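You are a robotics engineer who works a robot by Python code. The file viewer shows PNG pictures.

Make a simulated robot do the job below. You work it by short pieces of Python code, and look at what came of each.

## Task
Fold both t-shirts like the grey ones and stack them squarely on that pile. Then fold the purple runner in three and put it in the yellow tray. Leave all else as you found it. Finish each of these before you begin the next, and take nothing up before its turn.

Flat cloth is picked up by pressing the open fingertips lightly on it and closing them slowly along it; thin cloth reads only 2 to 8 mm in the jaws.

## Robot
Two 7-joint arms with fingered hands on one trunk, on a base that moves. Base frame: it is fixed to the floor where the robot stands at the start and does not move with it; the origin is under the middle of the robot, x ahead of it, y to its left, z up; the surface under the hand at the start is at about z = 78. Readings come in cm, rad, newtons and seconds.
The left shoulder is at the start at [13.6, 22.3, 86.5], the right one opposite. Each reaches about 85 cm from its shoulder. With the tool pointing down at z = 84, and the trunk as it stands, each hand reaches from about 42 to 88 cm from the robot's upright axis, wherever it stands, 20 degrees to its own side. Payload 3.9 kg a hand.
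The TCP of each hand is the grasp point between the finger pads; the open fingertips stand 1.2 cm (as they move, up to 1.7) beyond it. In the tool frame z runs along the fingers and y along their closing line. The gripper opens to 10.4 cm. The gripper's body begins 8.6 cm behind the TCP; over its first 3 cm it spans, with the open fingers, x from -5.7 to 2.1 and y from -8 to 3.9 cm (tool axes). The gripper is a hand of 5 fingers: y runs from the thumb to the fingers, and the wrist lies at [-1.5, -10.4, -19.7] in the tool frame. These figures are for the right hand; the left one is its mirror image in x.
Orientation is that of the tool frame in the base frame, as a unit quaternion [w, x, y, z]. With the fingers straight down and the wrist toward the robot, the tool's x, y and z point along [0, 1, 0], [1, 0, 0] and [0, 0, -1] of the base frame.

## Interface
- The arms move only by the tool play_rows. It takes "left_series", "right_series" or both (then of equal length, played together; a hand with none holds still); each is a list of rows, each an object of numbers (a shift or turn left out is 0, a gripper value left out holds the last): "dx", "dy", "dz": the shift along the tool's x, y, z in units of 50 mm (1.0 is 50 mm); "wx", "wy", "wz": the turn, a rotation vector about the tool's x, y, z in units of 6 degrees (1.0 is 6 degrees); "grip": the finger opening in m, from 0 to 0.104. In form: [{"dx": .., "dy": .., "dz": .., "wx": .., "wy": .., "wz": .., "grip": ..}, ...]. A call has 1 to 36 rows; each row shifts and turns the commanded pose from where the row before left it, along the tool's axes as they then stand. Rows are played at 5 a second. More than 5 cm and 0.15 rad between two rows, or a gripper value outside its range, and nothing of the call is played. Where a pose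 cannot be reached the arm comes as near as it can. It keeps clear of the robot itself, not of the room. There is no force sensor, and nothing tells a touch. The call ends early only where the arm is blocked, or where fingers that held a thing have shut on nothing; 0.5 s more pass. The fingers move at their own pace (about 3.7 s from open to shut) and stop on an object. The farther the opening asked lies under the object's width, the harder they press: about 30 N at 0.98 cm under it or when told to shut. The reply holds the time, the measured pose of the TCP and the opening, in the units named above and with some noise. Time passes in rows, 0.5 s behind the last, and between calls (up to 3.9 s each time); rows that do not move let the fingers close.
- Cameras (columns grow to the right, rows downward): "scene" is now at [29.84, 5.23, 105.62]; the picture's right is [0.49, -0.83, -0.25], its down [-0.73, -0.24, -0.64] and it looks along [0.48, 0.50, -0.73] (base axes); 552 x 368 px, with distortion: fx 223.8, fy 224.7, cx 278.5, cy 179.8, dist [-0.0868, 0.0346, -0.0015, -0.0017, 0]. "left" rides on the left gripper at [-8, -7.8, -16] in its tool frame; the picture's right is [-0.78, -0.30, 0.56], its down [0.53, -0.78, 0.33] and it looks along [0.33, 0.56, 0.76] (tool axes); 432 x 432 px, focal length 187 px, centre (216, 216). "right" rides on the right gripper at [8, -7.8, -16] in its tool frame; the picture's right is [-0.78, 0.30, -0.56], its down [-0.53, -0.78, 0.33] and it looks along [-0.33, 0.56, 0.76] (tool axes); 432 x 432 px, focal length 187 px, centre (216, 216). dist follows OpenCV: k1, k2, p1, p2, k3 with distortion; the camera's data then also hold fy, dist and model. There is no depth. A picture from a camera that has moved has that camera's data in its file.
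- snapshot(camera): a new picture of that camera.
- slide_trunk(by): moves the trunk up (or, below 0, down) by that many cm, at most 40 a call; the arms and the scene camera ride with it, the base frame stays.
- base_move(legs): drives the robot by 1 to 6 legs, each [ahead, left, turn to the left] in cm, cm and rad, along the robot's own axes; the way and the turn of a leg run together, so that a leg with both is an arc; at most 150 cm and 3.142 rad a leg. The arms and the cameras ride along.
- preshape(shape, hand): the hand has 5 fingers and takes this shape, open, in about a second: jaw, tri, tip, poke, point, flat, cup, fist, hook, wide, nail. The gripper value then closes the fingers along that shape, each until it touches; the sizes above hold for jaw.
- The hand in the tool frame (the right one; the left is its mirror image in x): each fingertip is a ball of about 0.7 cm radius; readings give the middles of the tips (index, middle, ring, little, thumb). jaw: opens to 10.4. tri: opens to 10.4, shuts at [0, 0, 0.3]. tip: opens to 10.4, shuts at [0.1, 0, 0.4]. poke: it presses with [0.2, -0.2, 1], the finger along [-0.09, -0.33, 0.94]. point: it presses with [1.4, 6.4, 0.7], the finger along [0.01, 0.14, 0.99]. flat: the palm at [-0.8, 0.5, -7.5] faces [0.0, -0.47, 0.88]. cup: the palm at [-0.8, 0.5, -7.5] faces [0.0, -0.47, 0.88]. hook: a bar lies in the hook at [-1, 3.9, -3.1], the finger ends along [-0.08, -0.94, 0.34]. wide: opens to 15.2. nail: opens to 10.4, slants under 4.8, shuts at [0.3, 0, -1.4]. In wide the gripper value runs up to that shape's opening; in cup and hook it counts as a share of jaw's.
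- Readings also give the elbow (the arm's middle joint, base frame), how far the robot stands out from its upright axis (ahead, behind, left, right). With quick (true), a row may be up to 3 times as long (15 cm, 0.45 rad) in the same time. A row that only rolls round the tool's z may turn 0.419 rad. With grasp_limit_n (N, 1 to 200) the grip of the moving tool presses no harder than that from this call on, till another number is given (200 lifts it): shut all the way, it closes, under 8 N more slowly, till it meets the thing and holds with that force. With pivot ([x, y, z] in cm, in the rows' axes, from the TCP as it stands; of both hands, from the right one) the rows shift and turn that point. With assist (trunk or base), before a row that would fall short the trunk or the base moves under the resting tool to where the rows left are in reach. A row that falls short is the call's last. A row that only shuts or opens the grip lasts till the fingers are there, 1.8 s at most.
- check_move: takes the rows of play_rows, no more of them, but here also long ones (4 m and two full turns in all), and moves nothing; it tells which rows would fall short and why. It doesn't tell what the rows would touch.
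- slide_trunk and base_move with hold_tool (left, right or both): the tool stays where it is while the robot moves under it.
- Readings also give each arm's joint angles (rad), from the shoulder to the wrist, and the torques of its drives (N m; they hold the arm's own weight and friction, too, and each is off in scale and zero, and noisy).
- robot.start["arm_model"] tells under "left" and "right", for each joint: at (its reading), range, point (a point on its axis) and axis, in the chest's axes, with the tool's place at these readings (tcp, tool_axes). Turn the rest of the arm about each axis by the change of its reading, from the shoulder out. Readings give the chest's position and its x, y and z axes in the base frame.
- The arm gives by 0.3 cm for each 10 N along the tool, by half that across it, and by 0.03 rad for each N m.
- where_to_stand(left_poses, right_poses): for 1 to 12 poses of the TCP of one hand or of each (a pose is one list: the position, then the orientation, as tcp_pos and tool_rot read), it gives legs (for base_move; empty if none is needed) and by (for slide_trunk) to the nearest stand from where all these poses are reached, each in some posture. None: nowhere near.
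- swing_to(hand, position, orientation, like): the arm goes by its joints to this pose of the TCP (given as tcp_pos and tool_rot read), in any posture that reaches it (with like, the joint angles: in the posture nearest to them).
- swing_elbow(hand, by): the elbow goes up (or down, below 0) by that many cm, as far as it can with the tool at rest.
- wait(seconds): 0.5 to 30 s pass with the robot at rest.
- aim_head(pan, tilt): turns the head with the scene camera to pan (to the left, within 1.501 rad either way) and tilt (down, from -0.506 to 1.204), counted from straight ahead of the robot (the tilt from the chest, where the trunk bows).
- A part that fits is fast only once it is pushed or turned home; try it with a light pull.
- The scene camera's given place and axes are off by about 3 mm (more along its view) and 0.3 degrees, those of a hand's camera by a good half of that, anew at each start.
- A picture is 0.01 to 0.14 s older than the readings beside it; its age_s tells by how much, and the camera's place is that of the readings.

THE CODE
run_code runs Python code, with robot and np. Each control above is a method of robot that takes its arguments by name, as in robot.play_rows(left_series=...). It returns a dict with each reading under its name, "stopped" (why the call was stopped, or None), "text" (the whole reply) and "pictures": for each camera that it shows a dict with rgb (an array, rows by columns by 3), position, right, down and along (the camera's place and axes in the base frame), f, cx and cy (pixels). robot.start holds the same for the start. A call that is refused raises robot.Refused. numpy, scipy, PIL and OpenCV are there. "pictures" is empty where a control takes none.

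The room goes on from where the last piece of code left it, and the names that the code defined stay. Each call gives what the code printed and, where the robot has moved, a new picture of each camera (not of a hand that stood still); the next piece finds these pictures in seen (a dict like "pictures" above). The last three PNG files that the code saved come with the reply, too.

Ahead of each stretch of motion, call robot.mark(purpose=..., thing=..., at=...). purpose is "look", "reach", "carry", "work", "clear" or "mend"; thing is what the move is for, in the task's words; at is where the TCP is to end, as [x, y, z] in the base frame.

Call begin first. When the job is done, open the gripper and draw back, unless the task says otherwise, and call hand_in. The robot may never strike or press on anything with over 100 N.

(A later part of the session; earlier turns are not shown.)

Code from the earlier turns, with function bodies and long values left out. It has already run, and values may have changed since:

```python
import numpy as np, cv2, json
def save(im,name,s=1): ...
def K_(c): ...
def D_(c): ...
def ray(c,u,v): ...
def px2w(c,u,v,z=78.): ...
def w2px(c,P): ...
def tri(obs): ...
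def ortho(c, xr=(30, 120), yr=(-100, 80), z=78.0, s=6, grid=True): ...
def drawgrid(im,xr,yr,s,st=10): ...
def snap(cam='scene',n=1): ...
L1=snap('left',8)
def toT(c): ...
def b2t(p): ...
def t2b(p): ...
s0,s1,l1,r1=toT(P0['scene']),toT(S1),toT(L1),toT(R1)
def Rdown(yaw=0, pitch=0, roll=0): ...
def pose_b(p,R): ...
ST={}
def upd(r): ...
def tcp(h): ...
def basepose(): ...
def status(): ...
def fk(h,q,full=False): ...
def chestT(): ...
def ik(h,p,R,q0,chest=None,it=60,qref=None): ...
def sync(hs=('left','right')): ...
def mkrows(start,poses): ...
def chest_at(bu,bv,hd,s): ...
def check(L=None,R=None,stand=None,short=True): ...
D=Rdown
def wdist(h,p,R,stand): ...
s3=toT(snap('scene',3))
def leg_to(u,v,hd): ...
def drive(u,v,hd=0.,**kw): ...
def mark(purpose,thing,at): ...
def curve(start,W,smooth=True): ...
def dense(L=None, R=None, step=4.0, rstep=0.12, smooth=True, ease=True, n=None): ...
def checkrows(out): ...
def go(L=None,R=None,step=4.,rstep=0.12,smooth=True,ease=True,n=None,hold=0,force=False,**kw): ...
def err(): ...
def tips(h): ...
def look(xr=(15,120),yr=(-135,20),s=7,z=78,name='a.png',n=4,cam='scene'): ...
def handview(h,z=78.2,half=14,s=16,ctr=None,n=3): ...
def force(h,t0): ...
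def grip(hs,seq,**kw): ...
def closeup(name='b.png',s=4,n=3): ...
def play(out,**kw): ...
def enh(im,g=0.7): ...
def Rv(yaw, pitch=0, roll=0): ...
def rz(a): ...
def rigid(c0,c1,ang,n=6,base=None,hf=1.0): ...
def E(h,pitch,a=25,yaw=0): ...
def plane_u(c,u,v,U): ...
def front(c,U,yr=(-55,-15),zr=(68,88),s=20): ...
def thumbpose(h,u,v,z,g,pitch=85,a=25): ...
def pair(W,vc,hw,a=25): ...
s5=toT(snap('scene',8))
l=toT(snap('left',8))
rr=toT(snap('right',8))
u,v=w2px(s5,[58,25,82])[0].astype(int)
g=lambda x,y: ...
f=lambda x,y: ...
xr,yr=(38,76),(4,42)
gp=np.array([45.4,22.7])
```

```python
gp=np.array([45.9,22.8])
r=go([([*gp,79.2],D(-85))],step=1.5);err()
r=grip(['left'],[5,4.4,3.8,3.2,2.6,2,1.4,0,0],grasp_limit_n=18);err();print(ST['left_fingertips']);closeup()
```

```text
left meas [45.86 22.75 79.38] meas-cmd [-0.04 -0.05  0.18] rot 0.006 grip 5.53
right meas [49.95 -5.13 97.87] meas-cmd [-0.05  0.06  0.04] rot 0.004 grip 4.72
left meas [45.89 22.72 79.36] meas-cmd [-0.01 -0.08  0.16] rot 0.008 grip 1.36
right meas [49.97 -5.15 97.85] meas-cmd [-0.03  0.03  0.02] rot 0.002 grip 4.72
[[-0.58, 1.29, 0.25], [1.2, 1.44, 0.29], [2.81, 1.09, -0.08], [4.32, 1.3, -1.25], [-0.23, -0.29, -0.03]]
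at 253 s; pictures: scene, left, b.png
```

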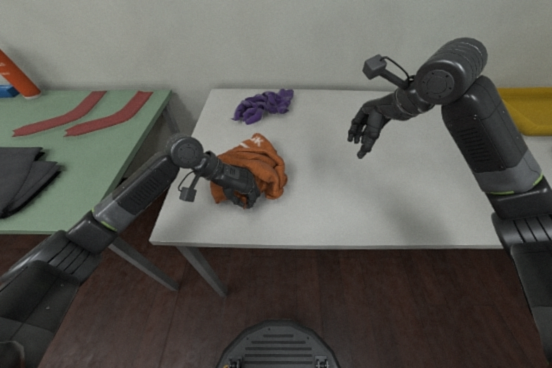

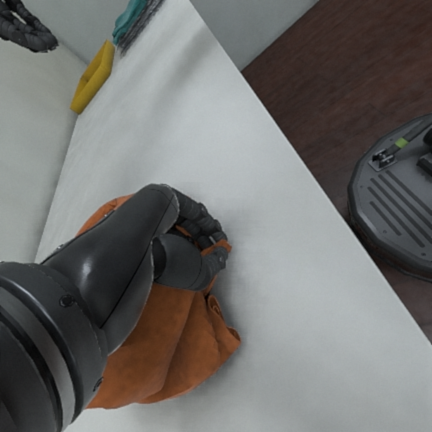

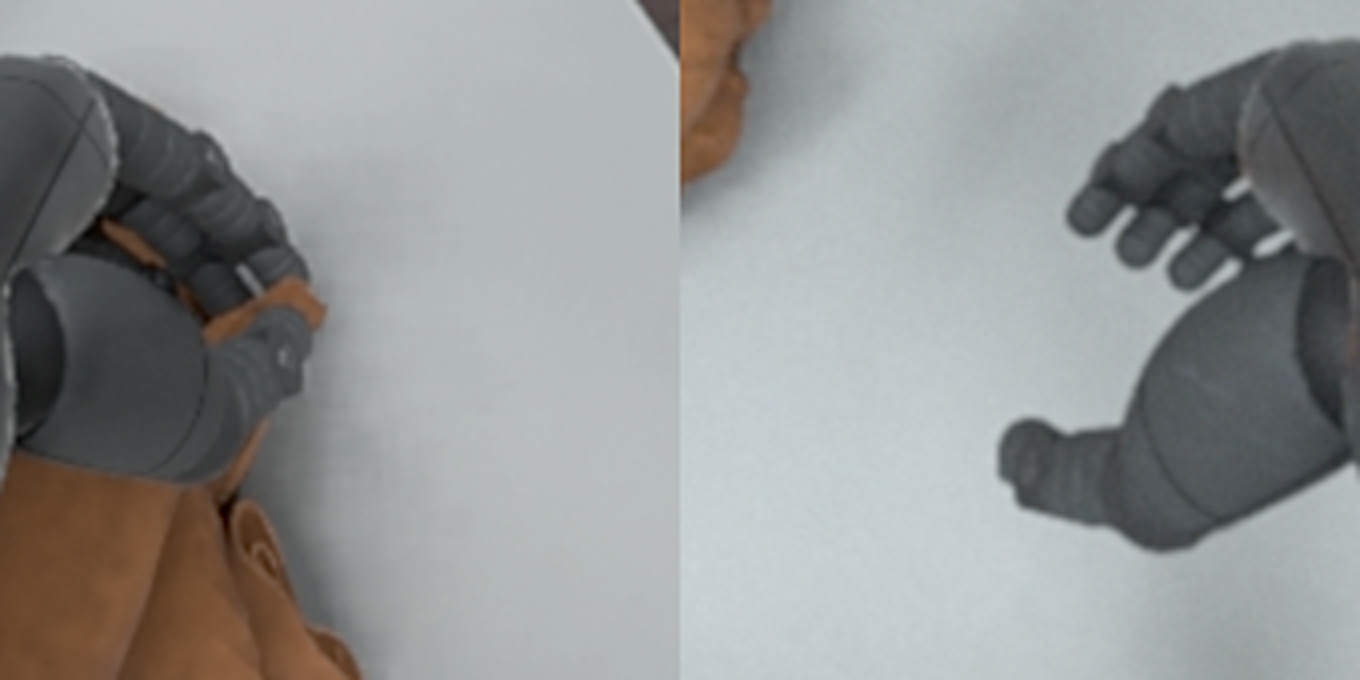

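```python
mark('carry','orange t-shirt',[52,-30,150])
r=go([([45,21,83],D(-82)),([46,17,92],D(-70,10))],[([48,-10,98],E('right',0,10)),([44,-20,98],D(10,10))],step=3,rstep=0.12)
r=drive(-4,-40,0)
upd(robot.slide_trunk(by=16));sync();status()
r=go([([50,-33,125],D(-45,35)),([52,-33,150],D(-30,60))],step=4,rstep=0.12);status()
upd(robot.aim_head(pan=0.05,tilt=0.55))
s5=toT(snap('scene',6));save(enh(s5['rgb'][:,130:420],.7),'a.png',3)
```

```text
t 262.5 stopped None base [-4.7090e+00 -4.0105e+01 -6.0000e-03] chest [ -7.2 -40.1 127.5] bow 0.1 trunk [-39.0, 0.1] out [53.0, 30.0, 45.0, 61.0] head [-0.002, 0.78]
left [ 42.76 -36.08 107.98] z [ 0.05 -0.16 -0.99] y [ 0.32 -0.93  0.17] grip 0.84 elbow [ 21.  -3. 111.] q [ 0.94  0.51 -0.73  1.76  1.32 -1.32 -0.32]
right [ 39.94 -72.98 113.9 ] z [ 0.17  0.03 -0.99] y [0.97 0.15 0.17] grip 4.72 elbow [  4. -93. 120.] q [ 0.62  1.25 -0.33  2.15  1.1  -1.27  0.54]
t 266.8 stopped None base [-4.7130e+00 -4.0115e+01 -6.0000e-03] chest [ -7.1 -40.1 127.5] bow 0.1 trunk [-39.0, 0.1] out [59.0, 30.0, 40.0, 61.0] head [-0.002, 0.78]
left [ 51.78 -32.91 150.1 ] z [ 0.75 -0.43 -0.5 ] y [ 0.43 -0.24  0.87] grip 0.59 elbow [ 28.  -7. 124.] q [ 1.4   0.36 -0.43  1.77  0.67 -1.13  0.39]
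right [ 39.95 -72.96 113.98] z [ 0.17  0.03 -0.99] y [0.97 0.15 0.17] grip 4.72 elbow [  4. -93. 120.] q [ 0.63  1.25 -0.33  2.15  1.1  -1.27  0.54]
at 268 s; pictures: scene, right, left, a.png
```

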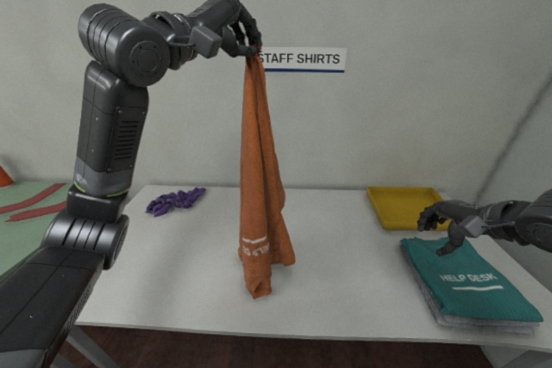

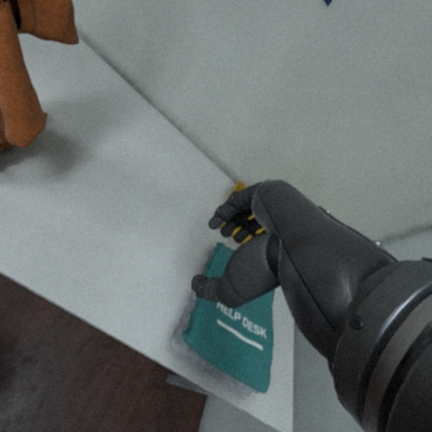

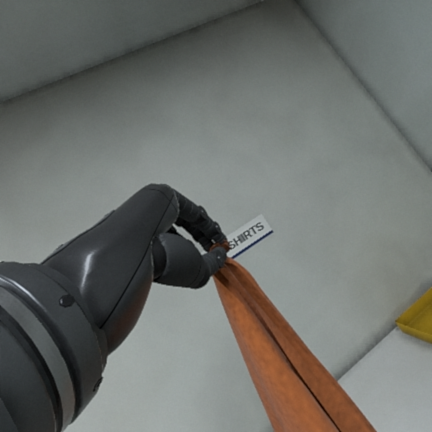

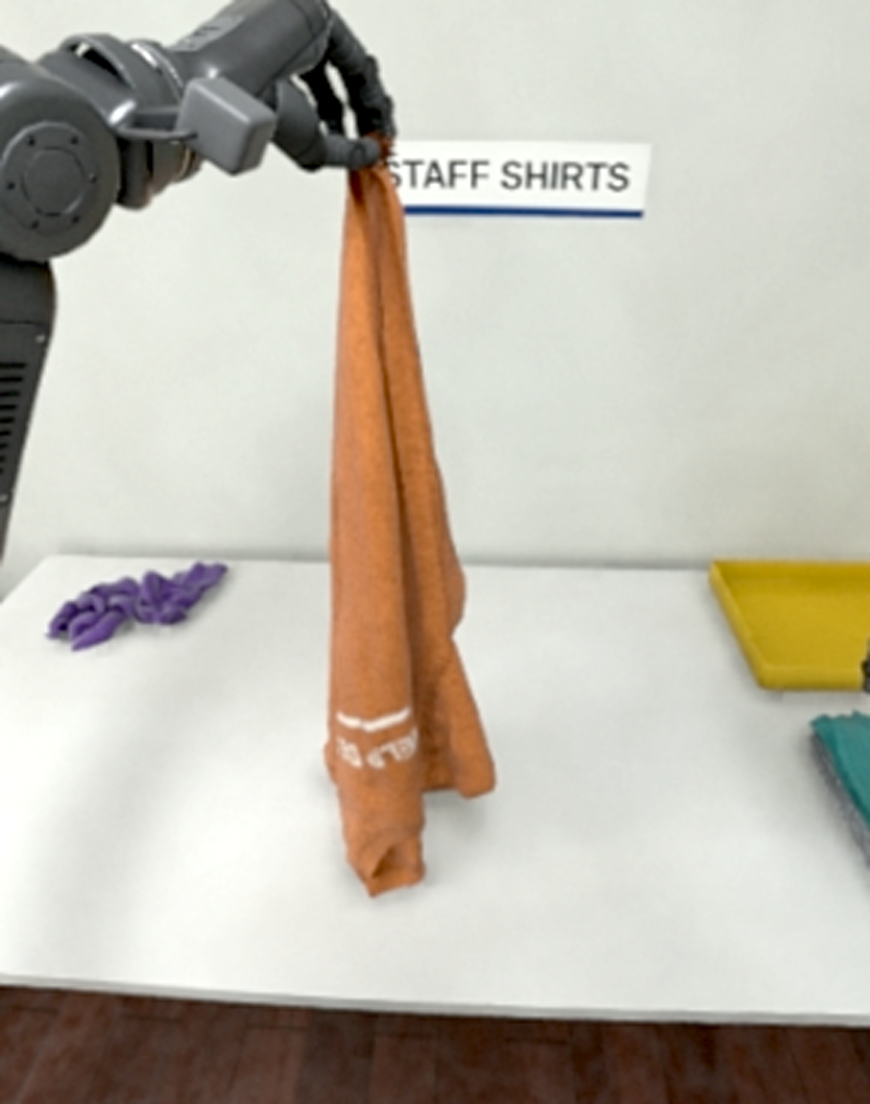

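```python
mark('reach','orange t-shirt',[55,-38,102])
r=go(R=[([56,-57,104],E('right',0,75),8)],step=4,rstep=0.14);status()
rr=toT(snap('right',6));l=toT(snap('left',4));s5=toT(snap('scene',6))
save(enh(rr['rgb'],.7),'a.png',2.4);save(enh(l['rgb'][230:432,180:432],.7),'b.png',4)
```

```text
t 271.3 stopped None base [-4.7130e+00 -4.0115e+01 -6.0000e-03] chest [ -7.1 -40.  127.5] bow 0.1 trunk [-39.0, 0.1] out [68.0, 30.0, 40.0, 44.0] head [0.049, 0.552]
left [ 51.71 -32.75 150.13] z [ 0.75 -0.43 -0.5 ] y [ 0.43 -0.24  0.87] grip 0.59 elbow [ 28.  -7. 124.] q [ 1.4   0.36 -0.43  1.77  0.68 -1.13  0.39]
right [ 56.02 -56.89 104.1 ] z [ 0.    0.96 -0.26] y [ 1.   -0.    0.01] grip 8.22 elbow [ 15. -77. 105.] q [ 0.62  0.46 -0.26  1.19  1.71 -0.93  0.21]
at 271 s; pictures: scene, right, a.png, b.png
```

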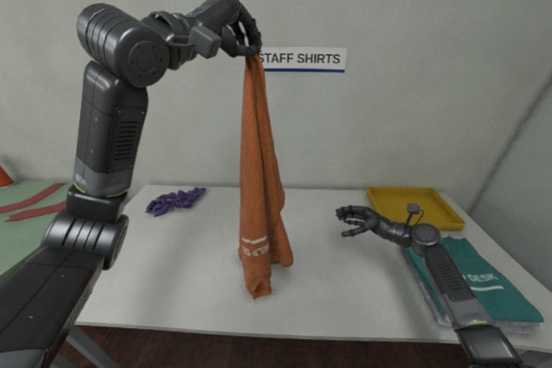

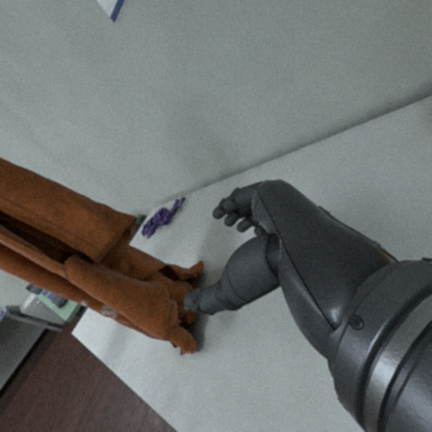

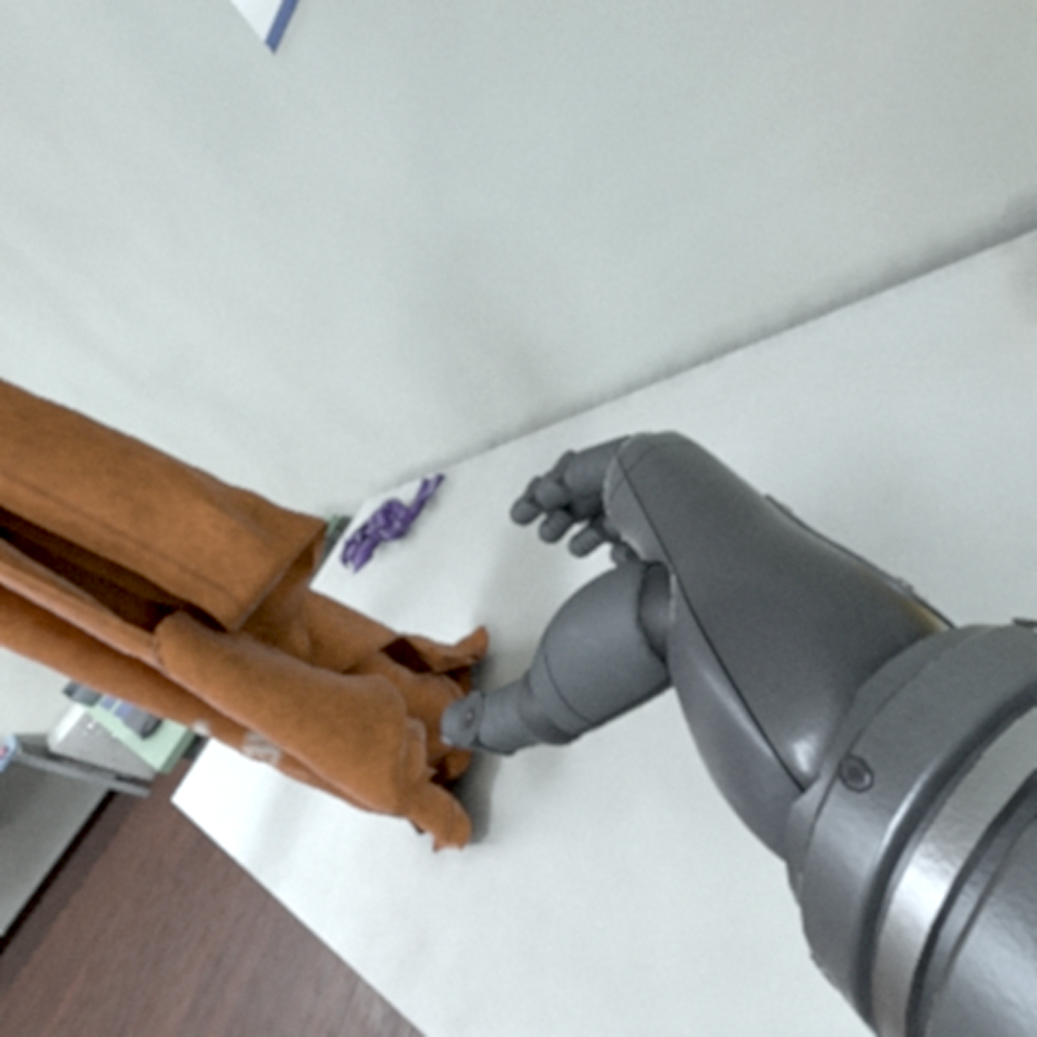

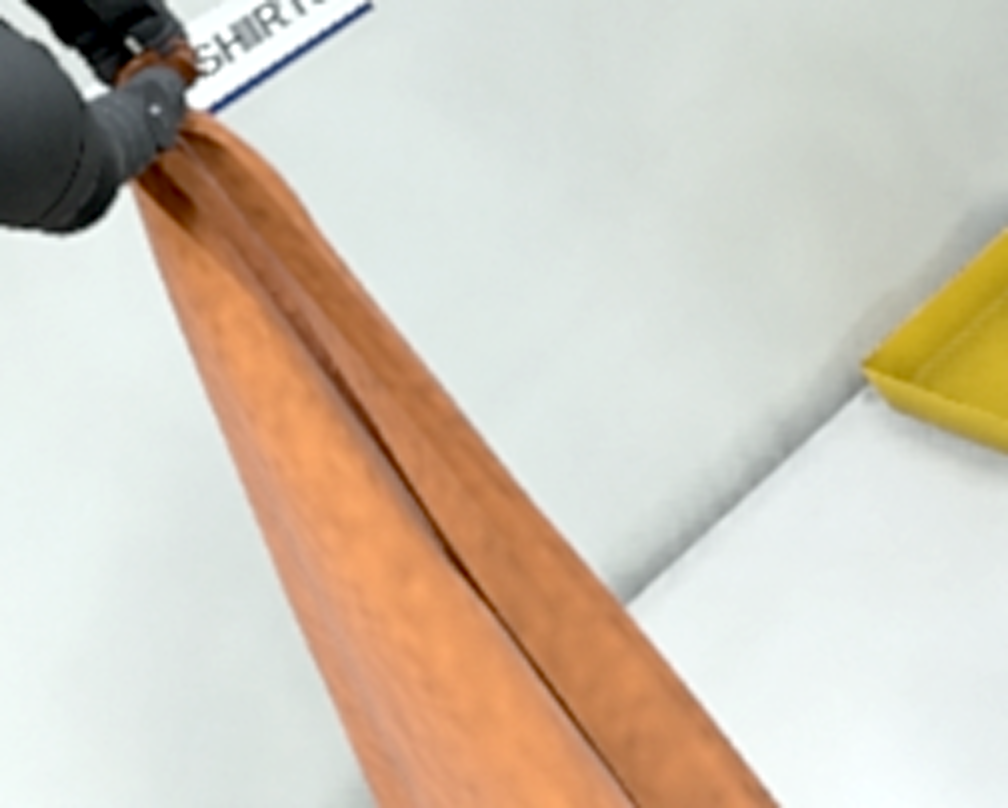

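```python
def virt(c,target,fov=40,n=800,up=(0,0,1)):
    o=np.array(c['position']);a=np.array(target,float)-o;a/=np.linalg.norm(a);r_=np.cross(a,up);r_/=np.linalg.norm(r_);d=np.cross(a,r_)
    f=n/2/np.tan(np.radians(fov/2));X,Y=np.meshgrid(np.arange(n)-n/2,np.arange(n)-n/2)
    P=o+100*(a+X[...,None]/f*r_+Y[...,None]/f*d)
    uv=np.nan_to_num(w2px(c,P.reshape(-1,3)),nan=-1e4).clip(-1e4,1e4).reshape(n,n,2).astype(np.float32)
    return dict(position=o,right=r_,down=d,along=a,f=f,cx=n/2,cy=n/2,rgb=cv2.remap(enh(c['rgb'],.7),uv[...,0],uv[...,1],cv2.INTER_CUBIC))
def dots(c,P,col=(0,255,0),r=4):
    im=np.ascontiguousarray(c['rgb']).copy()
    for q in w2px(c,P):
        if np.all(np.isfinite(q)) and np.abs(q).max()<1e4: cv2.circle(im,(int(q[0]),int(q[1])),r,col,1)
    return im
va=virt(s5,[55,-37,104],32,760);vb=virt(rr,[55,-37,104],60,760)
d=ray(rr,232/2.4,630/2.4);P=[rr['position']+d*t for t in range(26,50,2)];print(np.round(P,1))
save(np.hstack([dots(va,P),dots(vb,P[:1])]),'a.png')
```

```text
[[ 52.  -45.3 109.8]
 [ 52.3 -43.4 109.3]
 [ 52.6 -41.5 108.8]
 [ 52.9 -39.6 108.3]
 [ 53.2 -37.6 107.9]
 [ 53.5 -35.7 107.4]
 [ 53.7 -33.8 106.9]
 [ 54.  -31.9 106.4]
 [ 54.3 -30.  106. ]
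 [ 54.6 -28.  105.5]
 [ 54.9 -26.1 105. ]
 [ 55.2 -24.2 104.5]]
at 271 s; pictures: a.png
```

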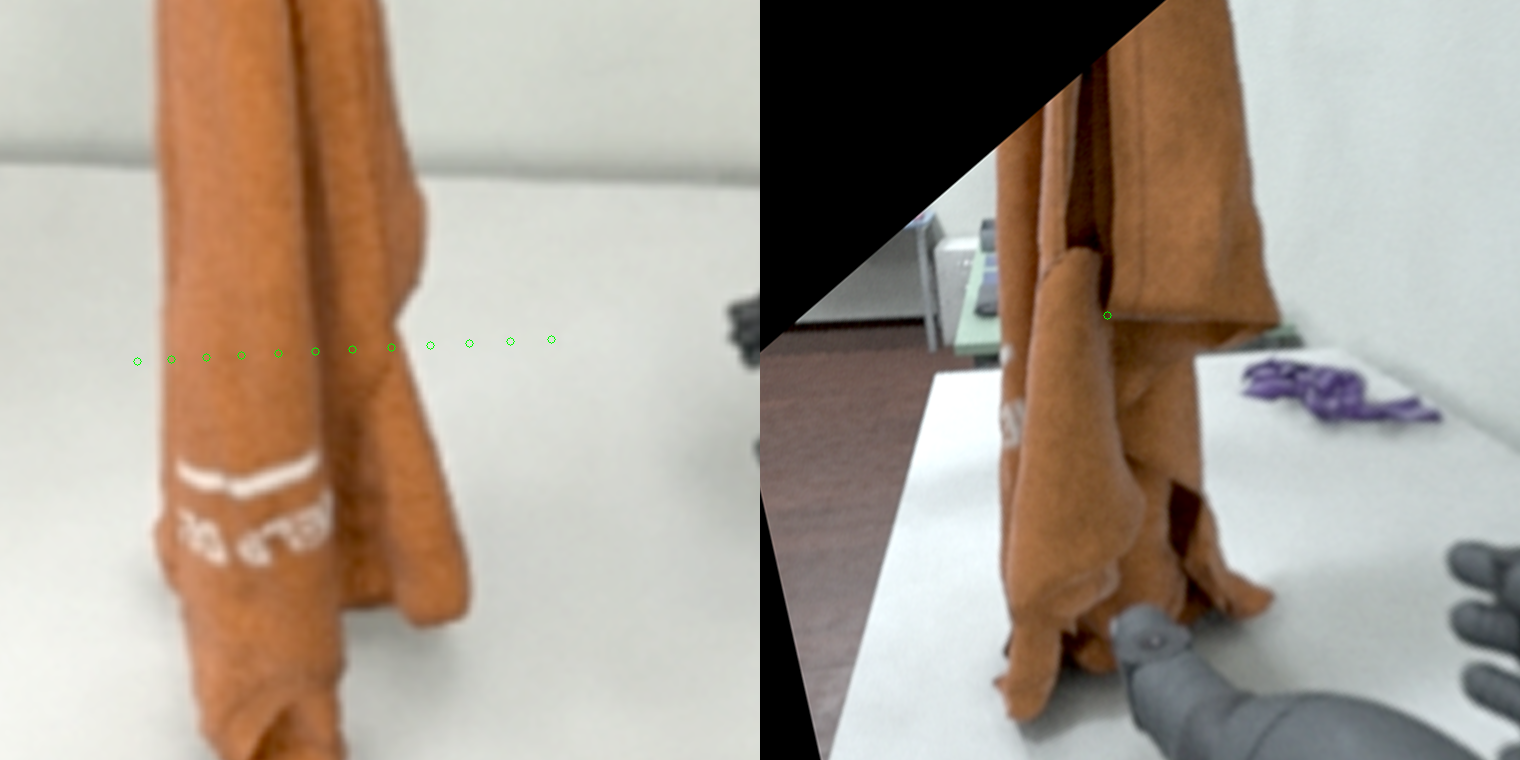

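```python
rrA=rr
r=go(R=[([48,-50,111],E('right',0,88,-38),6)],step=3,rstep=0.12)
rr=toT(snap('right',6));s5=toT(snap('scene',4))
vb=virt(rrA,[54,-37,111],45,760);vc_=virt(rr,[54,-37,111],45,760)
save(np.hstack([dots(vb,P[4:5]),dots(vc_,P)]),'a.png');print(rr['position'],rrA['position'])
```

```text
[ 32.25278681 -57.52908258 119.54      ] [ 48.1912244  -70.28475219 115.96      ]
at 274 s; pictures: scene, right, a.png
```

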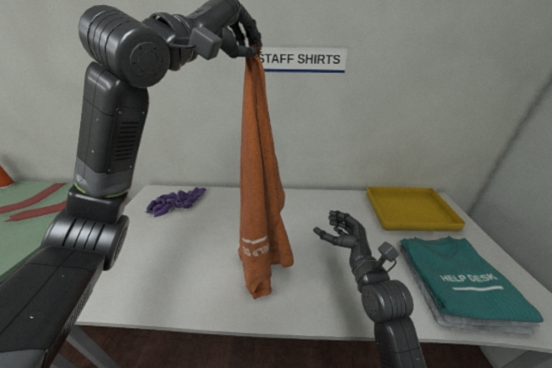

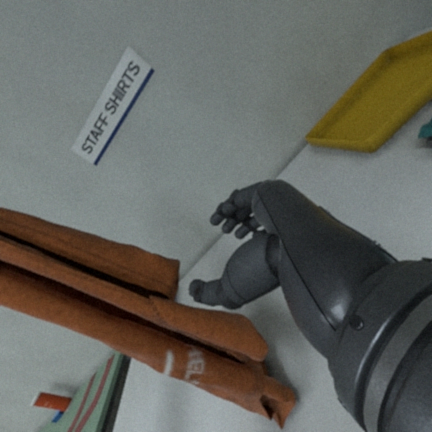

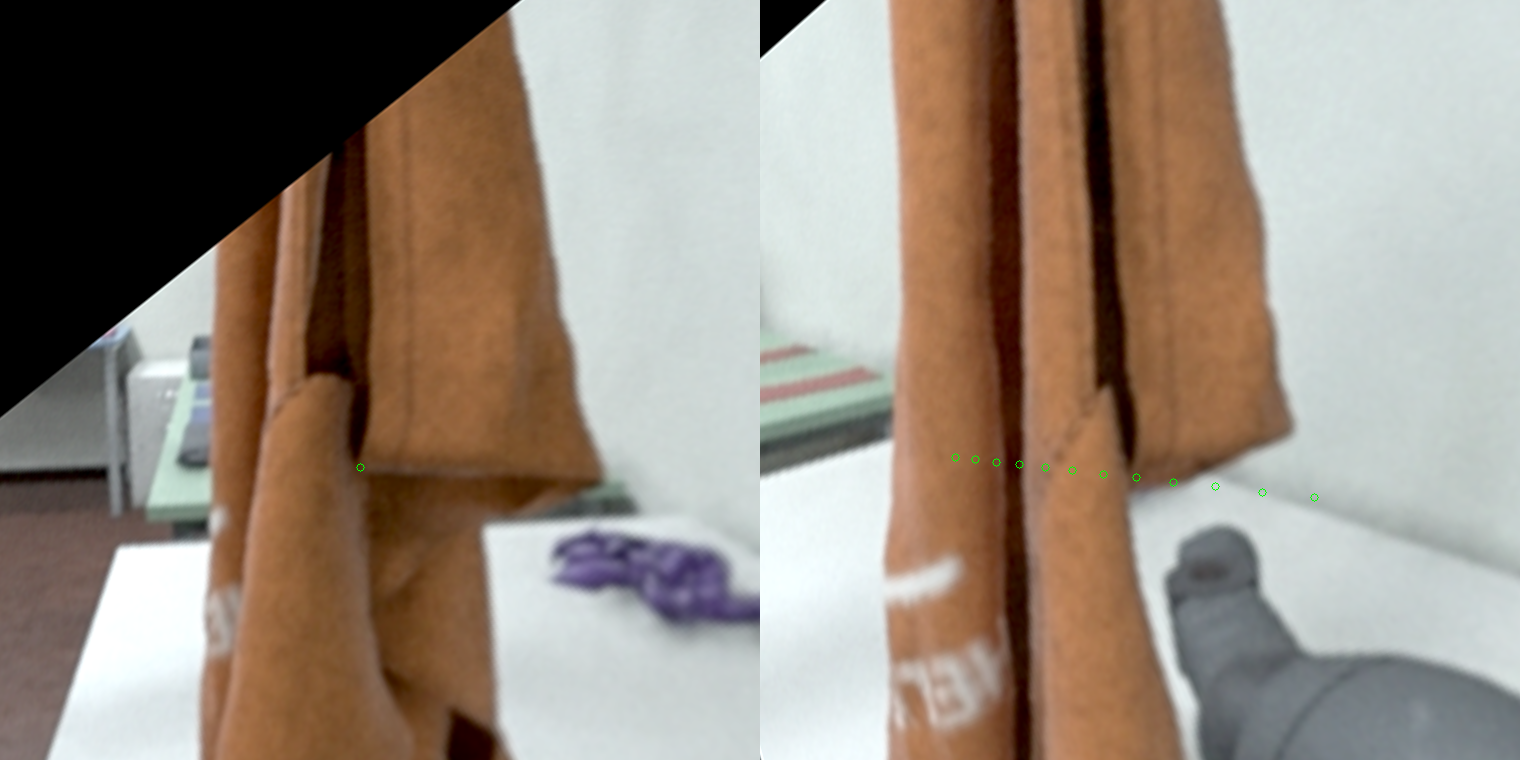

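```python
for nm,a,b in [('corner',(362,467),(1135-760,476)),('stitch',(409,470),(1174-760,474)),('fold',(602,480),(1293-760,433)),('underarm',(308,375),(1092-760,397)),('sleeve',(345,376),(1108-760,387))]:
    print(nm,tri([(vb,*a),(vc_,*b)]))
def line_tri(c1,p1,c2,q1,q2):
    # point on ray p1 of c1 that lies on the image line q1-q2 of c2
    n=np.cross(ray(c2,*q1),ray(c2,*q2));d=ray(c1,*p1);return c1['position']+d*(n@(c2['position']-c1['position']))/(n@d)
print('edge up',line_tri(vb,(370,300),vc_,(1112-760,200),(1130-760,400)),line_tri(vb,(366,140),vc_,(1104-760,50),(1118-760,250)))
print('seam up',line_tri(vb,(309,300),vc_,(1088-760,200),(1094-760,380)),line_tri(vb,(325,180),vc_,(1082-760,50),(1090-760,250)))
print(np.round(tips('right'),1))
```

```text
corner (array([ 53.24487145, -37.47688239, 107.84471327]), [array([ 0.1, -0.5]), array([-0.1,  0.5])])
stitch (array([ 54.92772882, -37.77813068, 107.62663975]), [array([-0.8,  2.3]), array([ 0.3, -2.6])])
fold (array([ 62.71005802, -37.48216788, 106.956163  ]), [array([ 0.3, -1.1]), array([-0.1,  1.1])])
underarm (array([ 51.2354782 , -37.56140262, 111.2349893 ]), [array([-0.8,  2.7]), array([ 0.4, -3.2])])
sleeve (array([ 52.69118684, -36.79736521, 111.0752689 ]), [array([-0.6,  2.1]), array([ 0.3, -2.4])])
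edge up [ 53.73315998 -36.3537635  113.93708448] [ 53.66284137 -35.92634514 119.80624837]
seam up [ 51.34143741 -37.466785   114.02579716] [ 52.0538857  -36.58727813 118.29634233]
[[ 51.2 -51.8 111.6]
 [ 51.2 -51.9 109.8]
 [ 51.1 -52.3 108.3]
 [ 50.4 -53.5 106.8]
 [ 45.3 -47.4 111.1]]
at 274 s; pictures: none, as the robot has not moved
```

```python
def tp(R,p,g): return (np.array(p,float)+(g/2+0.8)*R[:,1]-0.25*R[:,2],R,g)
Rg=E('right',0,88,-36)
mark('reach','orange t-shirt',[55.8,-36.8,110.5])
r=go(R=[tp(Rg,[49.8,-42,114],6),tp(Rg,[52.2,-37.5,114],6),tp(Rg,[53.2,-35.2,113.5],6),tp(Rg,[55.2,-34.6,111.5],6)],step=1.3)
rr=toT(snap('right',4));s5=toT(snap('scene',4));print(np.round(tips('right'),1))
save(np.hstack([virt(rr,[55,-37,111],55,760)['rgb'],virt(s5,[55,-37,111],25,760)['rgb']]),'a.png')
```

```text
[[ 61.4 -38.8 112.1]
 [ 61.3 -38.9 110.4]
 [ 61.2 -39.3 108.8]
 [ 60.6 -40.5 107.3]
 [ 55.3 -34.5 111.6]]
at 279 s; pictures: scene, right, a.png
```

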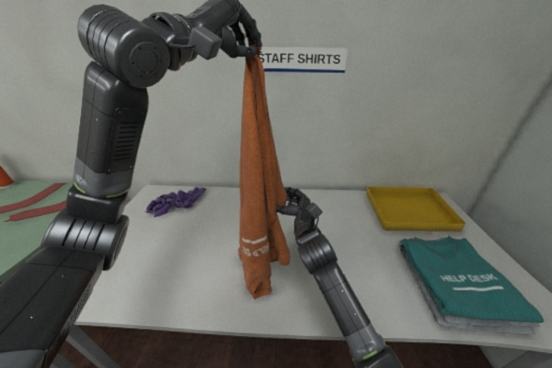

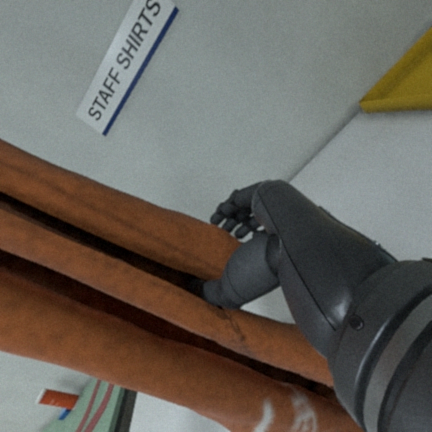

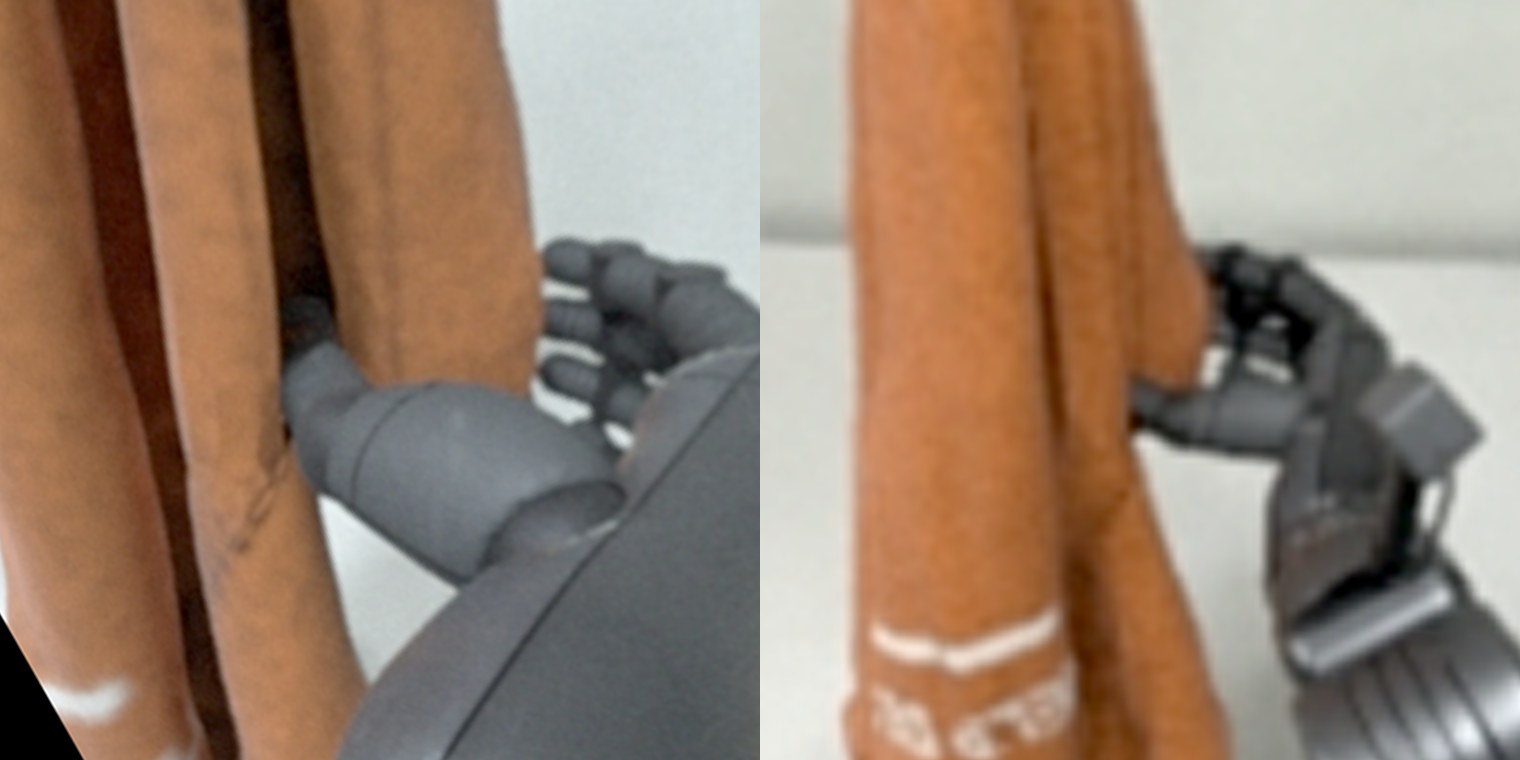

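```python
R2=E('right',0,88,-54)
out=dense(R=[tp(R2,[56.4,-34.7,111],5.5)],step=1,rstep=0.09)
out['right']+=[tp(R2,[56.4,-34.8-0.1*i,110.8],g) for i,g in enumerate([5,4.4,3.8,3.2,2.6,2,1.4])]
out['right']+=[(out['right'][-1][0],R2,0)]*2
print(checkrows(out));r=play(out,grasp_limit_n=18);err();print(ST['right_fingertips'])
rr=toT(snap('right',4));s5=toT(snap('scene',4))
save(np.hstack([virt(rr,[56,-36,111],55,760)['rgb'],virt(s5,[55,-37,111],25,760)['rgb']]),'a.png')
```

```text
(True, 'every row is in reach')
left meas [ 51.76 -32.54 150.09] meas-cmd [-0.24  0.46  0.09] rot 0.008 grip 0.59
right meas [ 57.1  -36.64 110.86] meas-cmd [0.02 0.12 0.05] rot 0.003 grip 1.15
[[0.65, 1.29, 0.35], [-1.02, 1.11, 0.3], [-2.7, 0.87, 0.04], [-4.32, 1.08, -1.21], [0.24, -0.21, -0.13]]
at 284 s; pictures: scene, right, a.png
```

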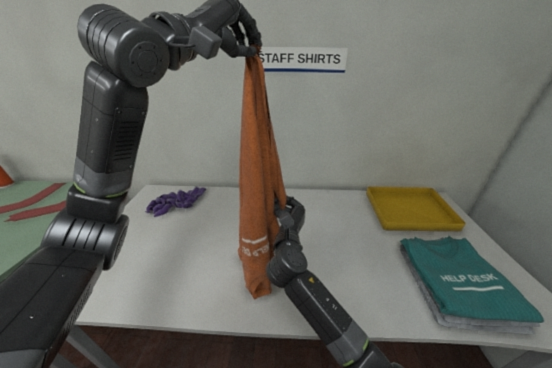

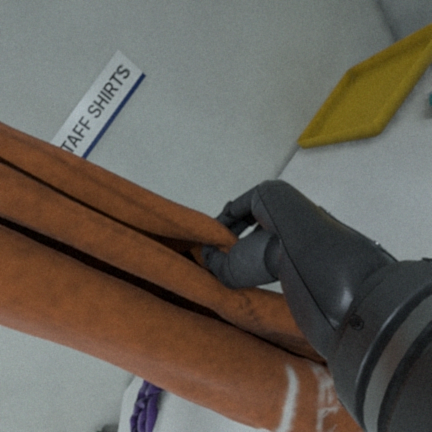

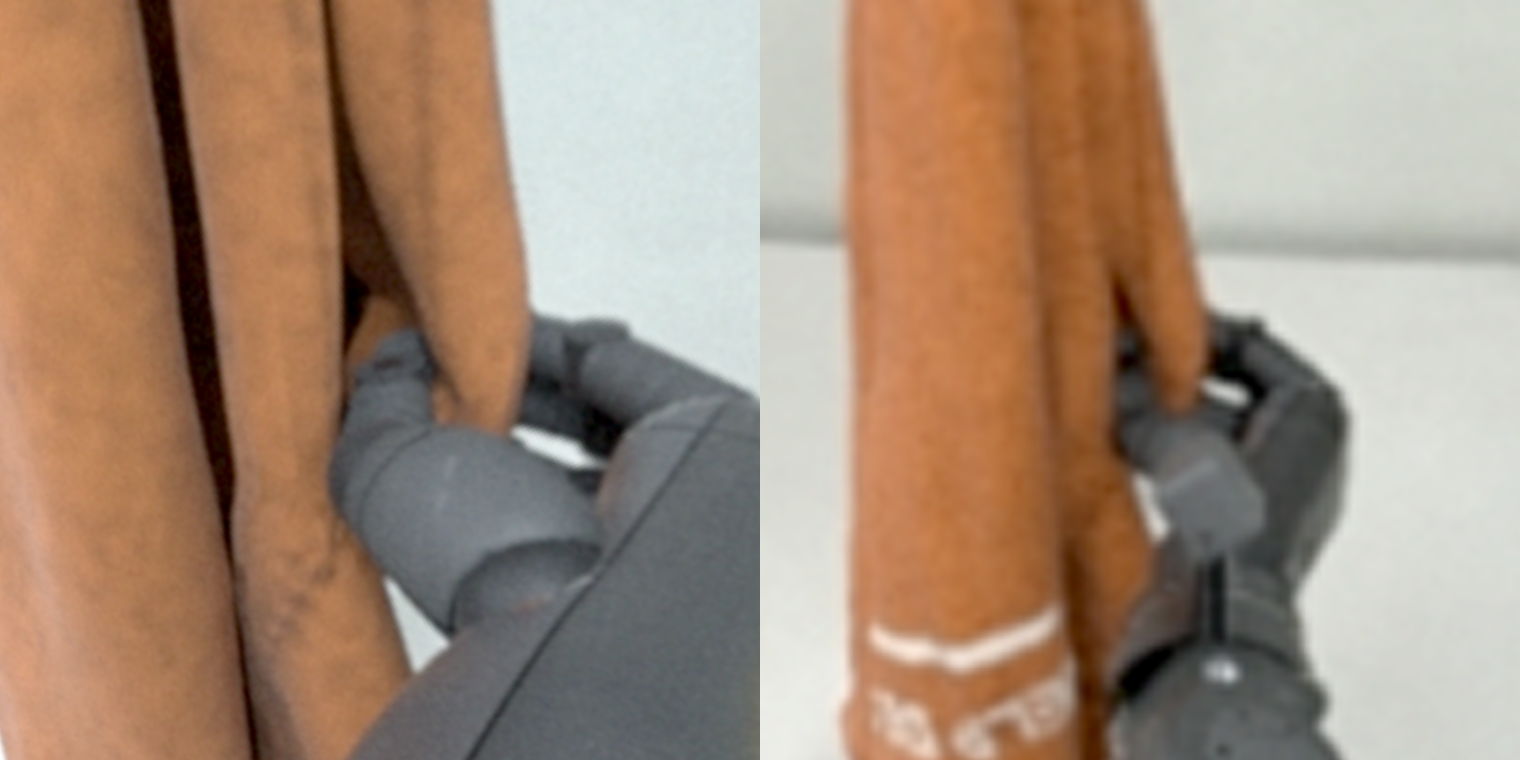

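```python
sync()
mark('work','orange t-shirt',[50,-57.5,156])
L=[([51.7,-30,148],D(-28,60)),([51,-24,149],D(-22,60)),([50,-19,156],D(-15,60))]
R=[([60,-48,116],E('right',10,65,-35)),([57,-56,130],E('right',35,35,-12)),([50,-57.5,156],E('right',60,10,5))]
r=go(L,R,step=3,rstep=0.12);err();status()
s5=toT(snap('scene',4));save(enh(s5['rgb'][:,100:460],.7),'a.png',3)
```

```text
left meas [ 50.01 -19.31 156.04] meas-cmd [ 0.01 -0.31  0.04] rot 0.003 grip 0.59
right meas [ 49.61 -57.47 156.04] meas-cmd [-0.39  0.03  0.04] rot 0.006 grip 0.53
t 290.0 stopped None base [-4.7130e+00 -4.0115e+01 -6.0000e-03] chest [ -7.1 -40.  127.5] bow 0.1 trunk [-39.0, 0.1] out [57.0, 30.0, 46.0, 52.0] head [0.049, 0.552]
left [ 50.01 -19.31 156.04] z [ 0.84 -0.22 -0.5 ] y [ 0.48 -0.13  0.87] grip 0.59 elbow [ 25.  -2. 129.] q [ 1.54  0.54 -0.35  1.74  0.69 -1.31  0.37]
right [ 49.61 -57.47 156.04] z [ 0.84  0.25 -0.49] y [0.49 0.04 0.87] grip 0.53 elbow [ 20. -84. 135.] q [ 1.81  0.76 -0.87  1.78  0.75 -1.11  0.86]
at 291 s; pictures: scene, right, left, a.png
```

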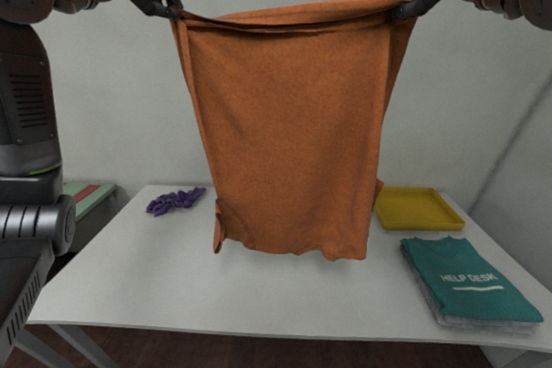

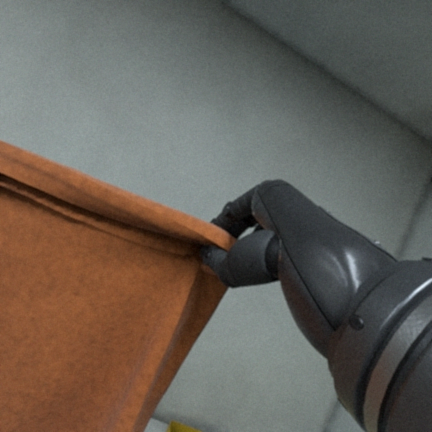

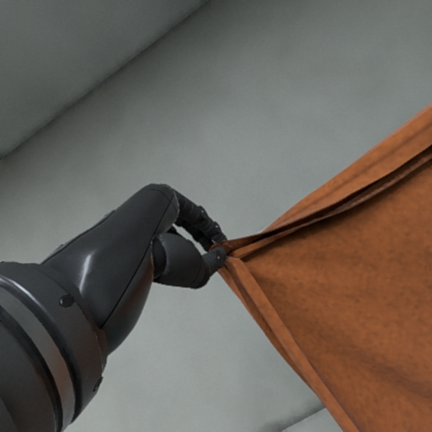

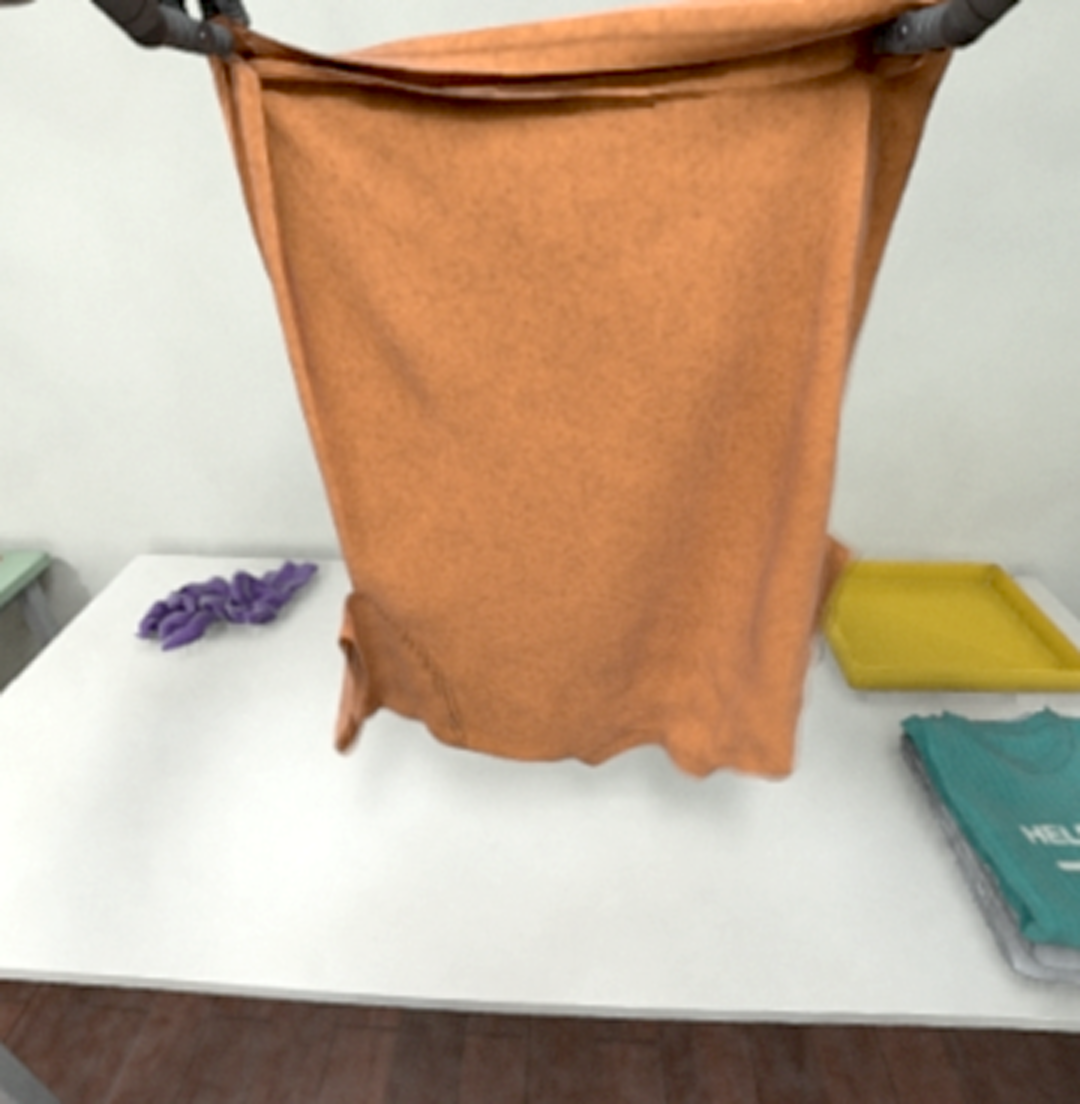

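```python
print('leg behind',px2w(s3,438,241,0))
mark('carry','orange t-shirt',[16,-57.5,100])
r=drive(-38,-41,0)
upd(robot.slide_trunk(by=-19));sync();status()
vc=-39.5;hw=19.1
r=go([([17,vc+hw,108],D(-10,25))],[([17,vc-hw,108],E('right',25,8,0))],step=3.5,rstep=0.1);status()
l=toT(snap('left',4));rr=toT(snap('right',4));s5=toT(snap('scene',4));save(enh(s5['rgb'][:,100:460],.7),'a.png',3)
save(np.hstack([virt(c,[20,vc,70],95,760,up=(1,0,0))['rgb'] for c in(l,rr)]),'b.png')
```

```text
leg behind [-153.24397606  -43.51329471    0.        ]
t 297.4 stopped None base [-3.8028e+01 -4.0755e+01  3.0000e-03] chest [-36.6 -40.8 108.3] bow 7.7 trunk [-20.0, 19.2] out [56.0, 42.0, 45.0, 46.0] head [0.049, 0.552]
left [ 16.29 -19.68 137.24] z [ 0.84 -0.22 -0.5 ] y [ 0.48 -0.13  0.87] grip 0.59 elbow [ -4.  -3. 109.] q [ 1.7   0.51 -0.27  1.83  0.69 -1.46  0.37]
right [ 16.3  -57.83 137.17] z [ 0.84  0.26 -0.48] y [0.49 0.05 0.87] grip 0.53 elbow [ -5. -79. 111.] q [ 1.76  0.55 -0.45  1.87  0.65 -1.41  0.63]
t 301.0 stopped None base [-3.8028e+01 -4.0755e+01  3.0000e-03] chest [-36.6 -40.8 108.2] bow 7.7 trunk [-20.0, 19.2] out [59.0, 42.0, 48.0, 50.0] head [0.049, 0.552]
left [ 17.22 -20.38 107.9 ] z [ 0.42 -0.07 -0.91] y [ 0.89 -0.16  0.42] grip 0.49 elbow [-8. -0. 97.] q [ 1.22  0.61 -0.37  2.08  0.72 -1.7   0.52]
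right [ 17.07 -58.59 107.82] z [ 0.42  0.14 -0.9 ] y [0.91 0.   0.42] grip 0.49 elbow [ -8. -83.  99.] q [ 1.31  0.67 -0.55  2.11  0.7  -1.68  0.85]
at 301 s; pictures: scene, right, left, a.png, b.png
```

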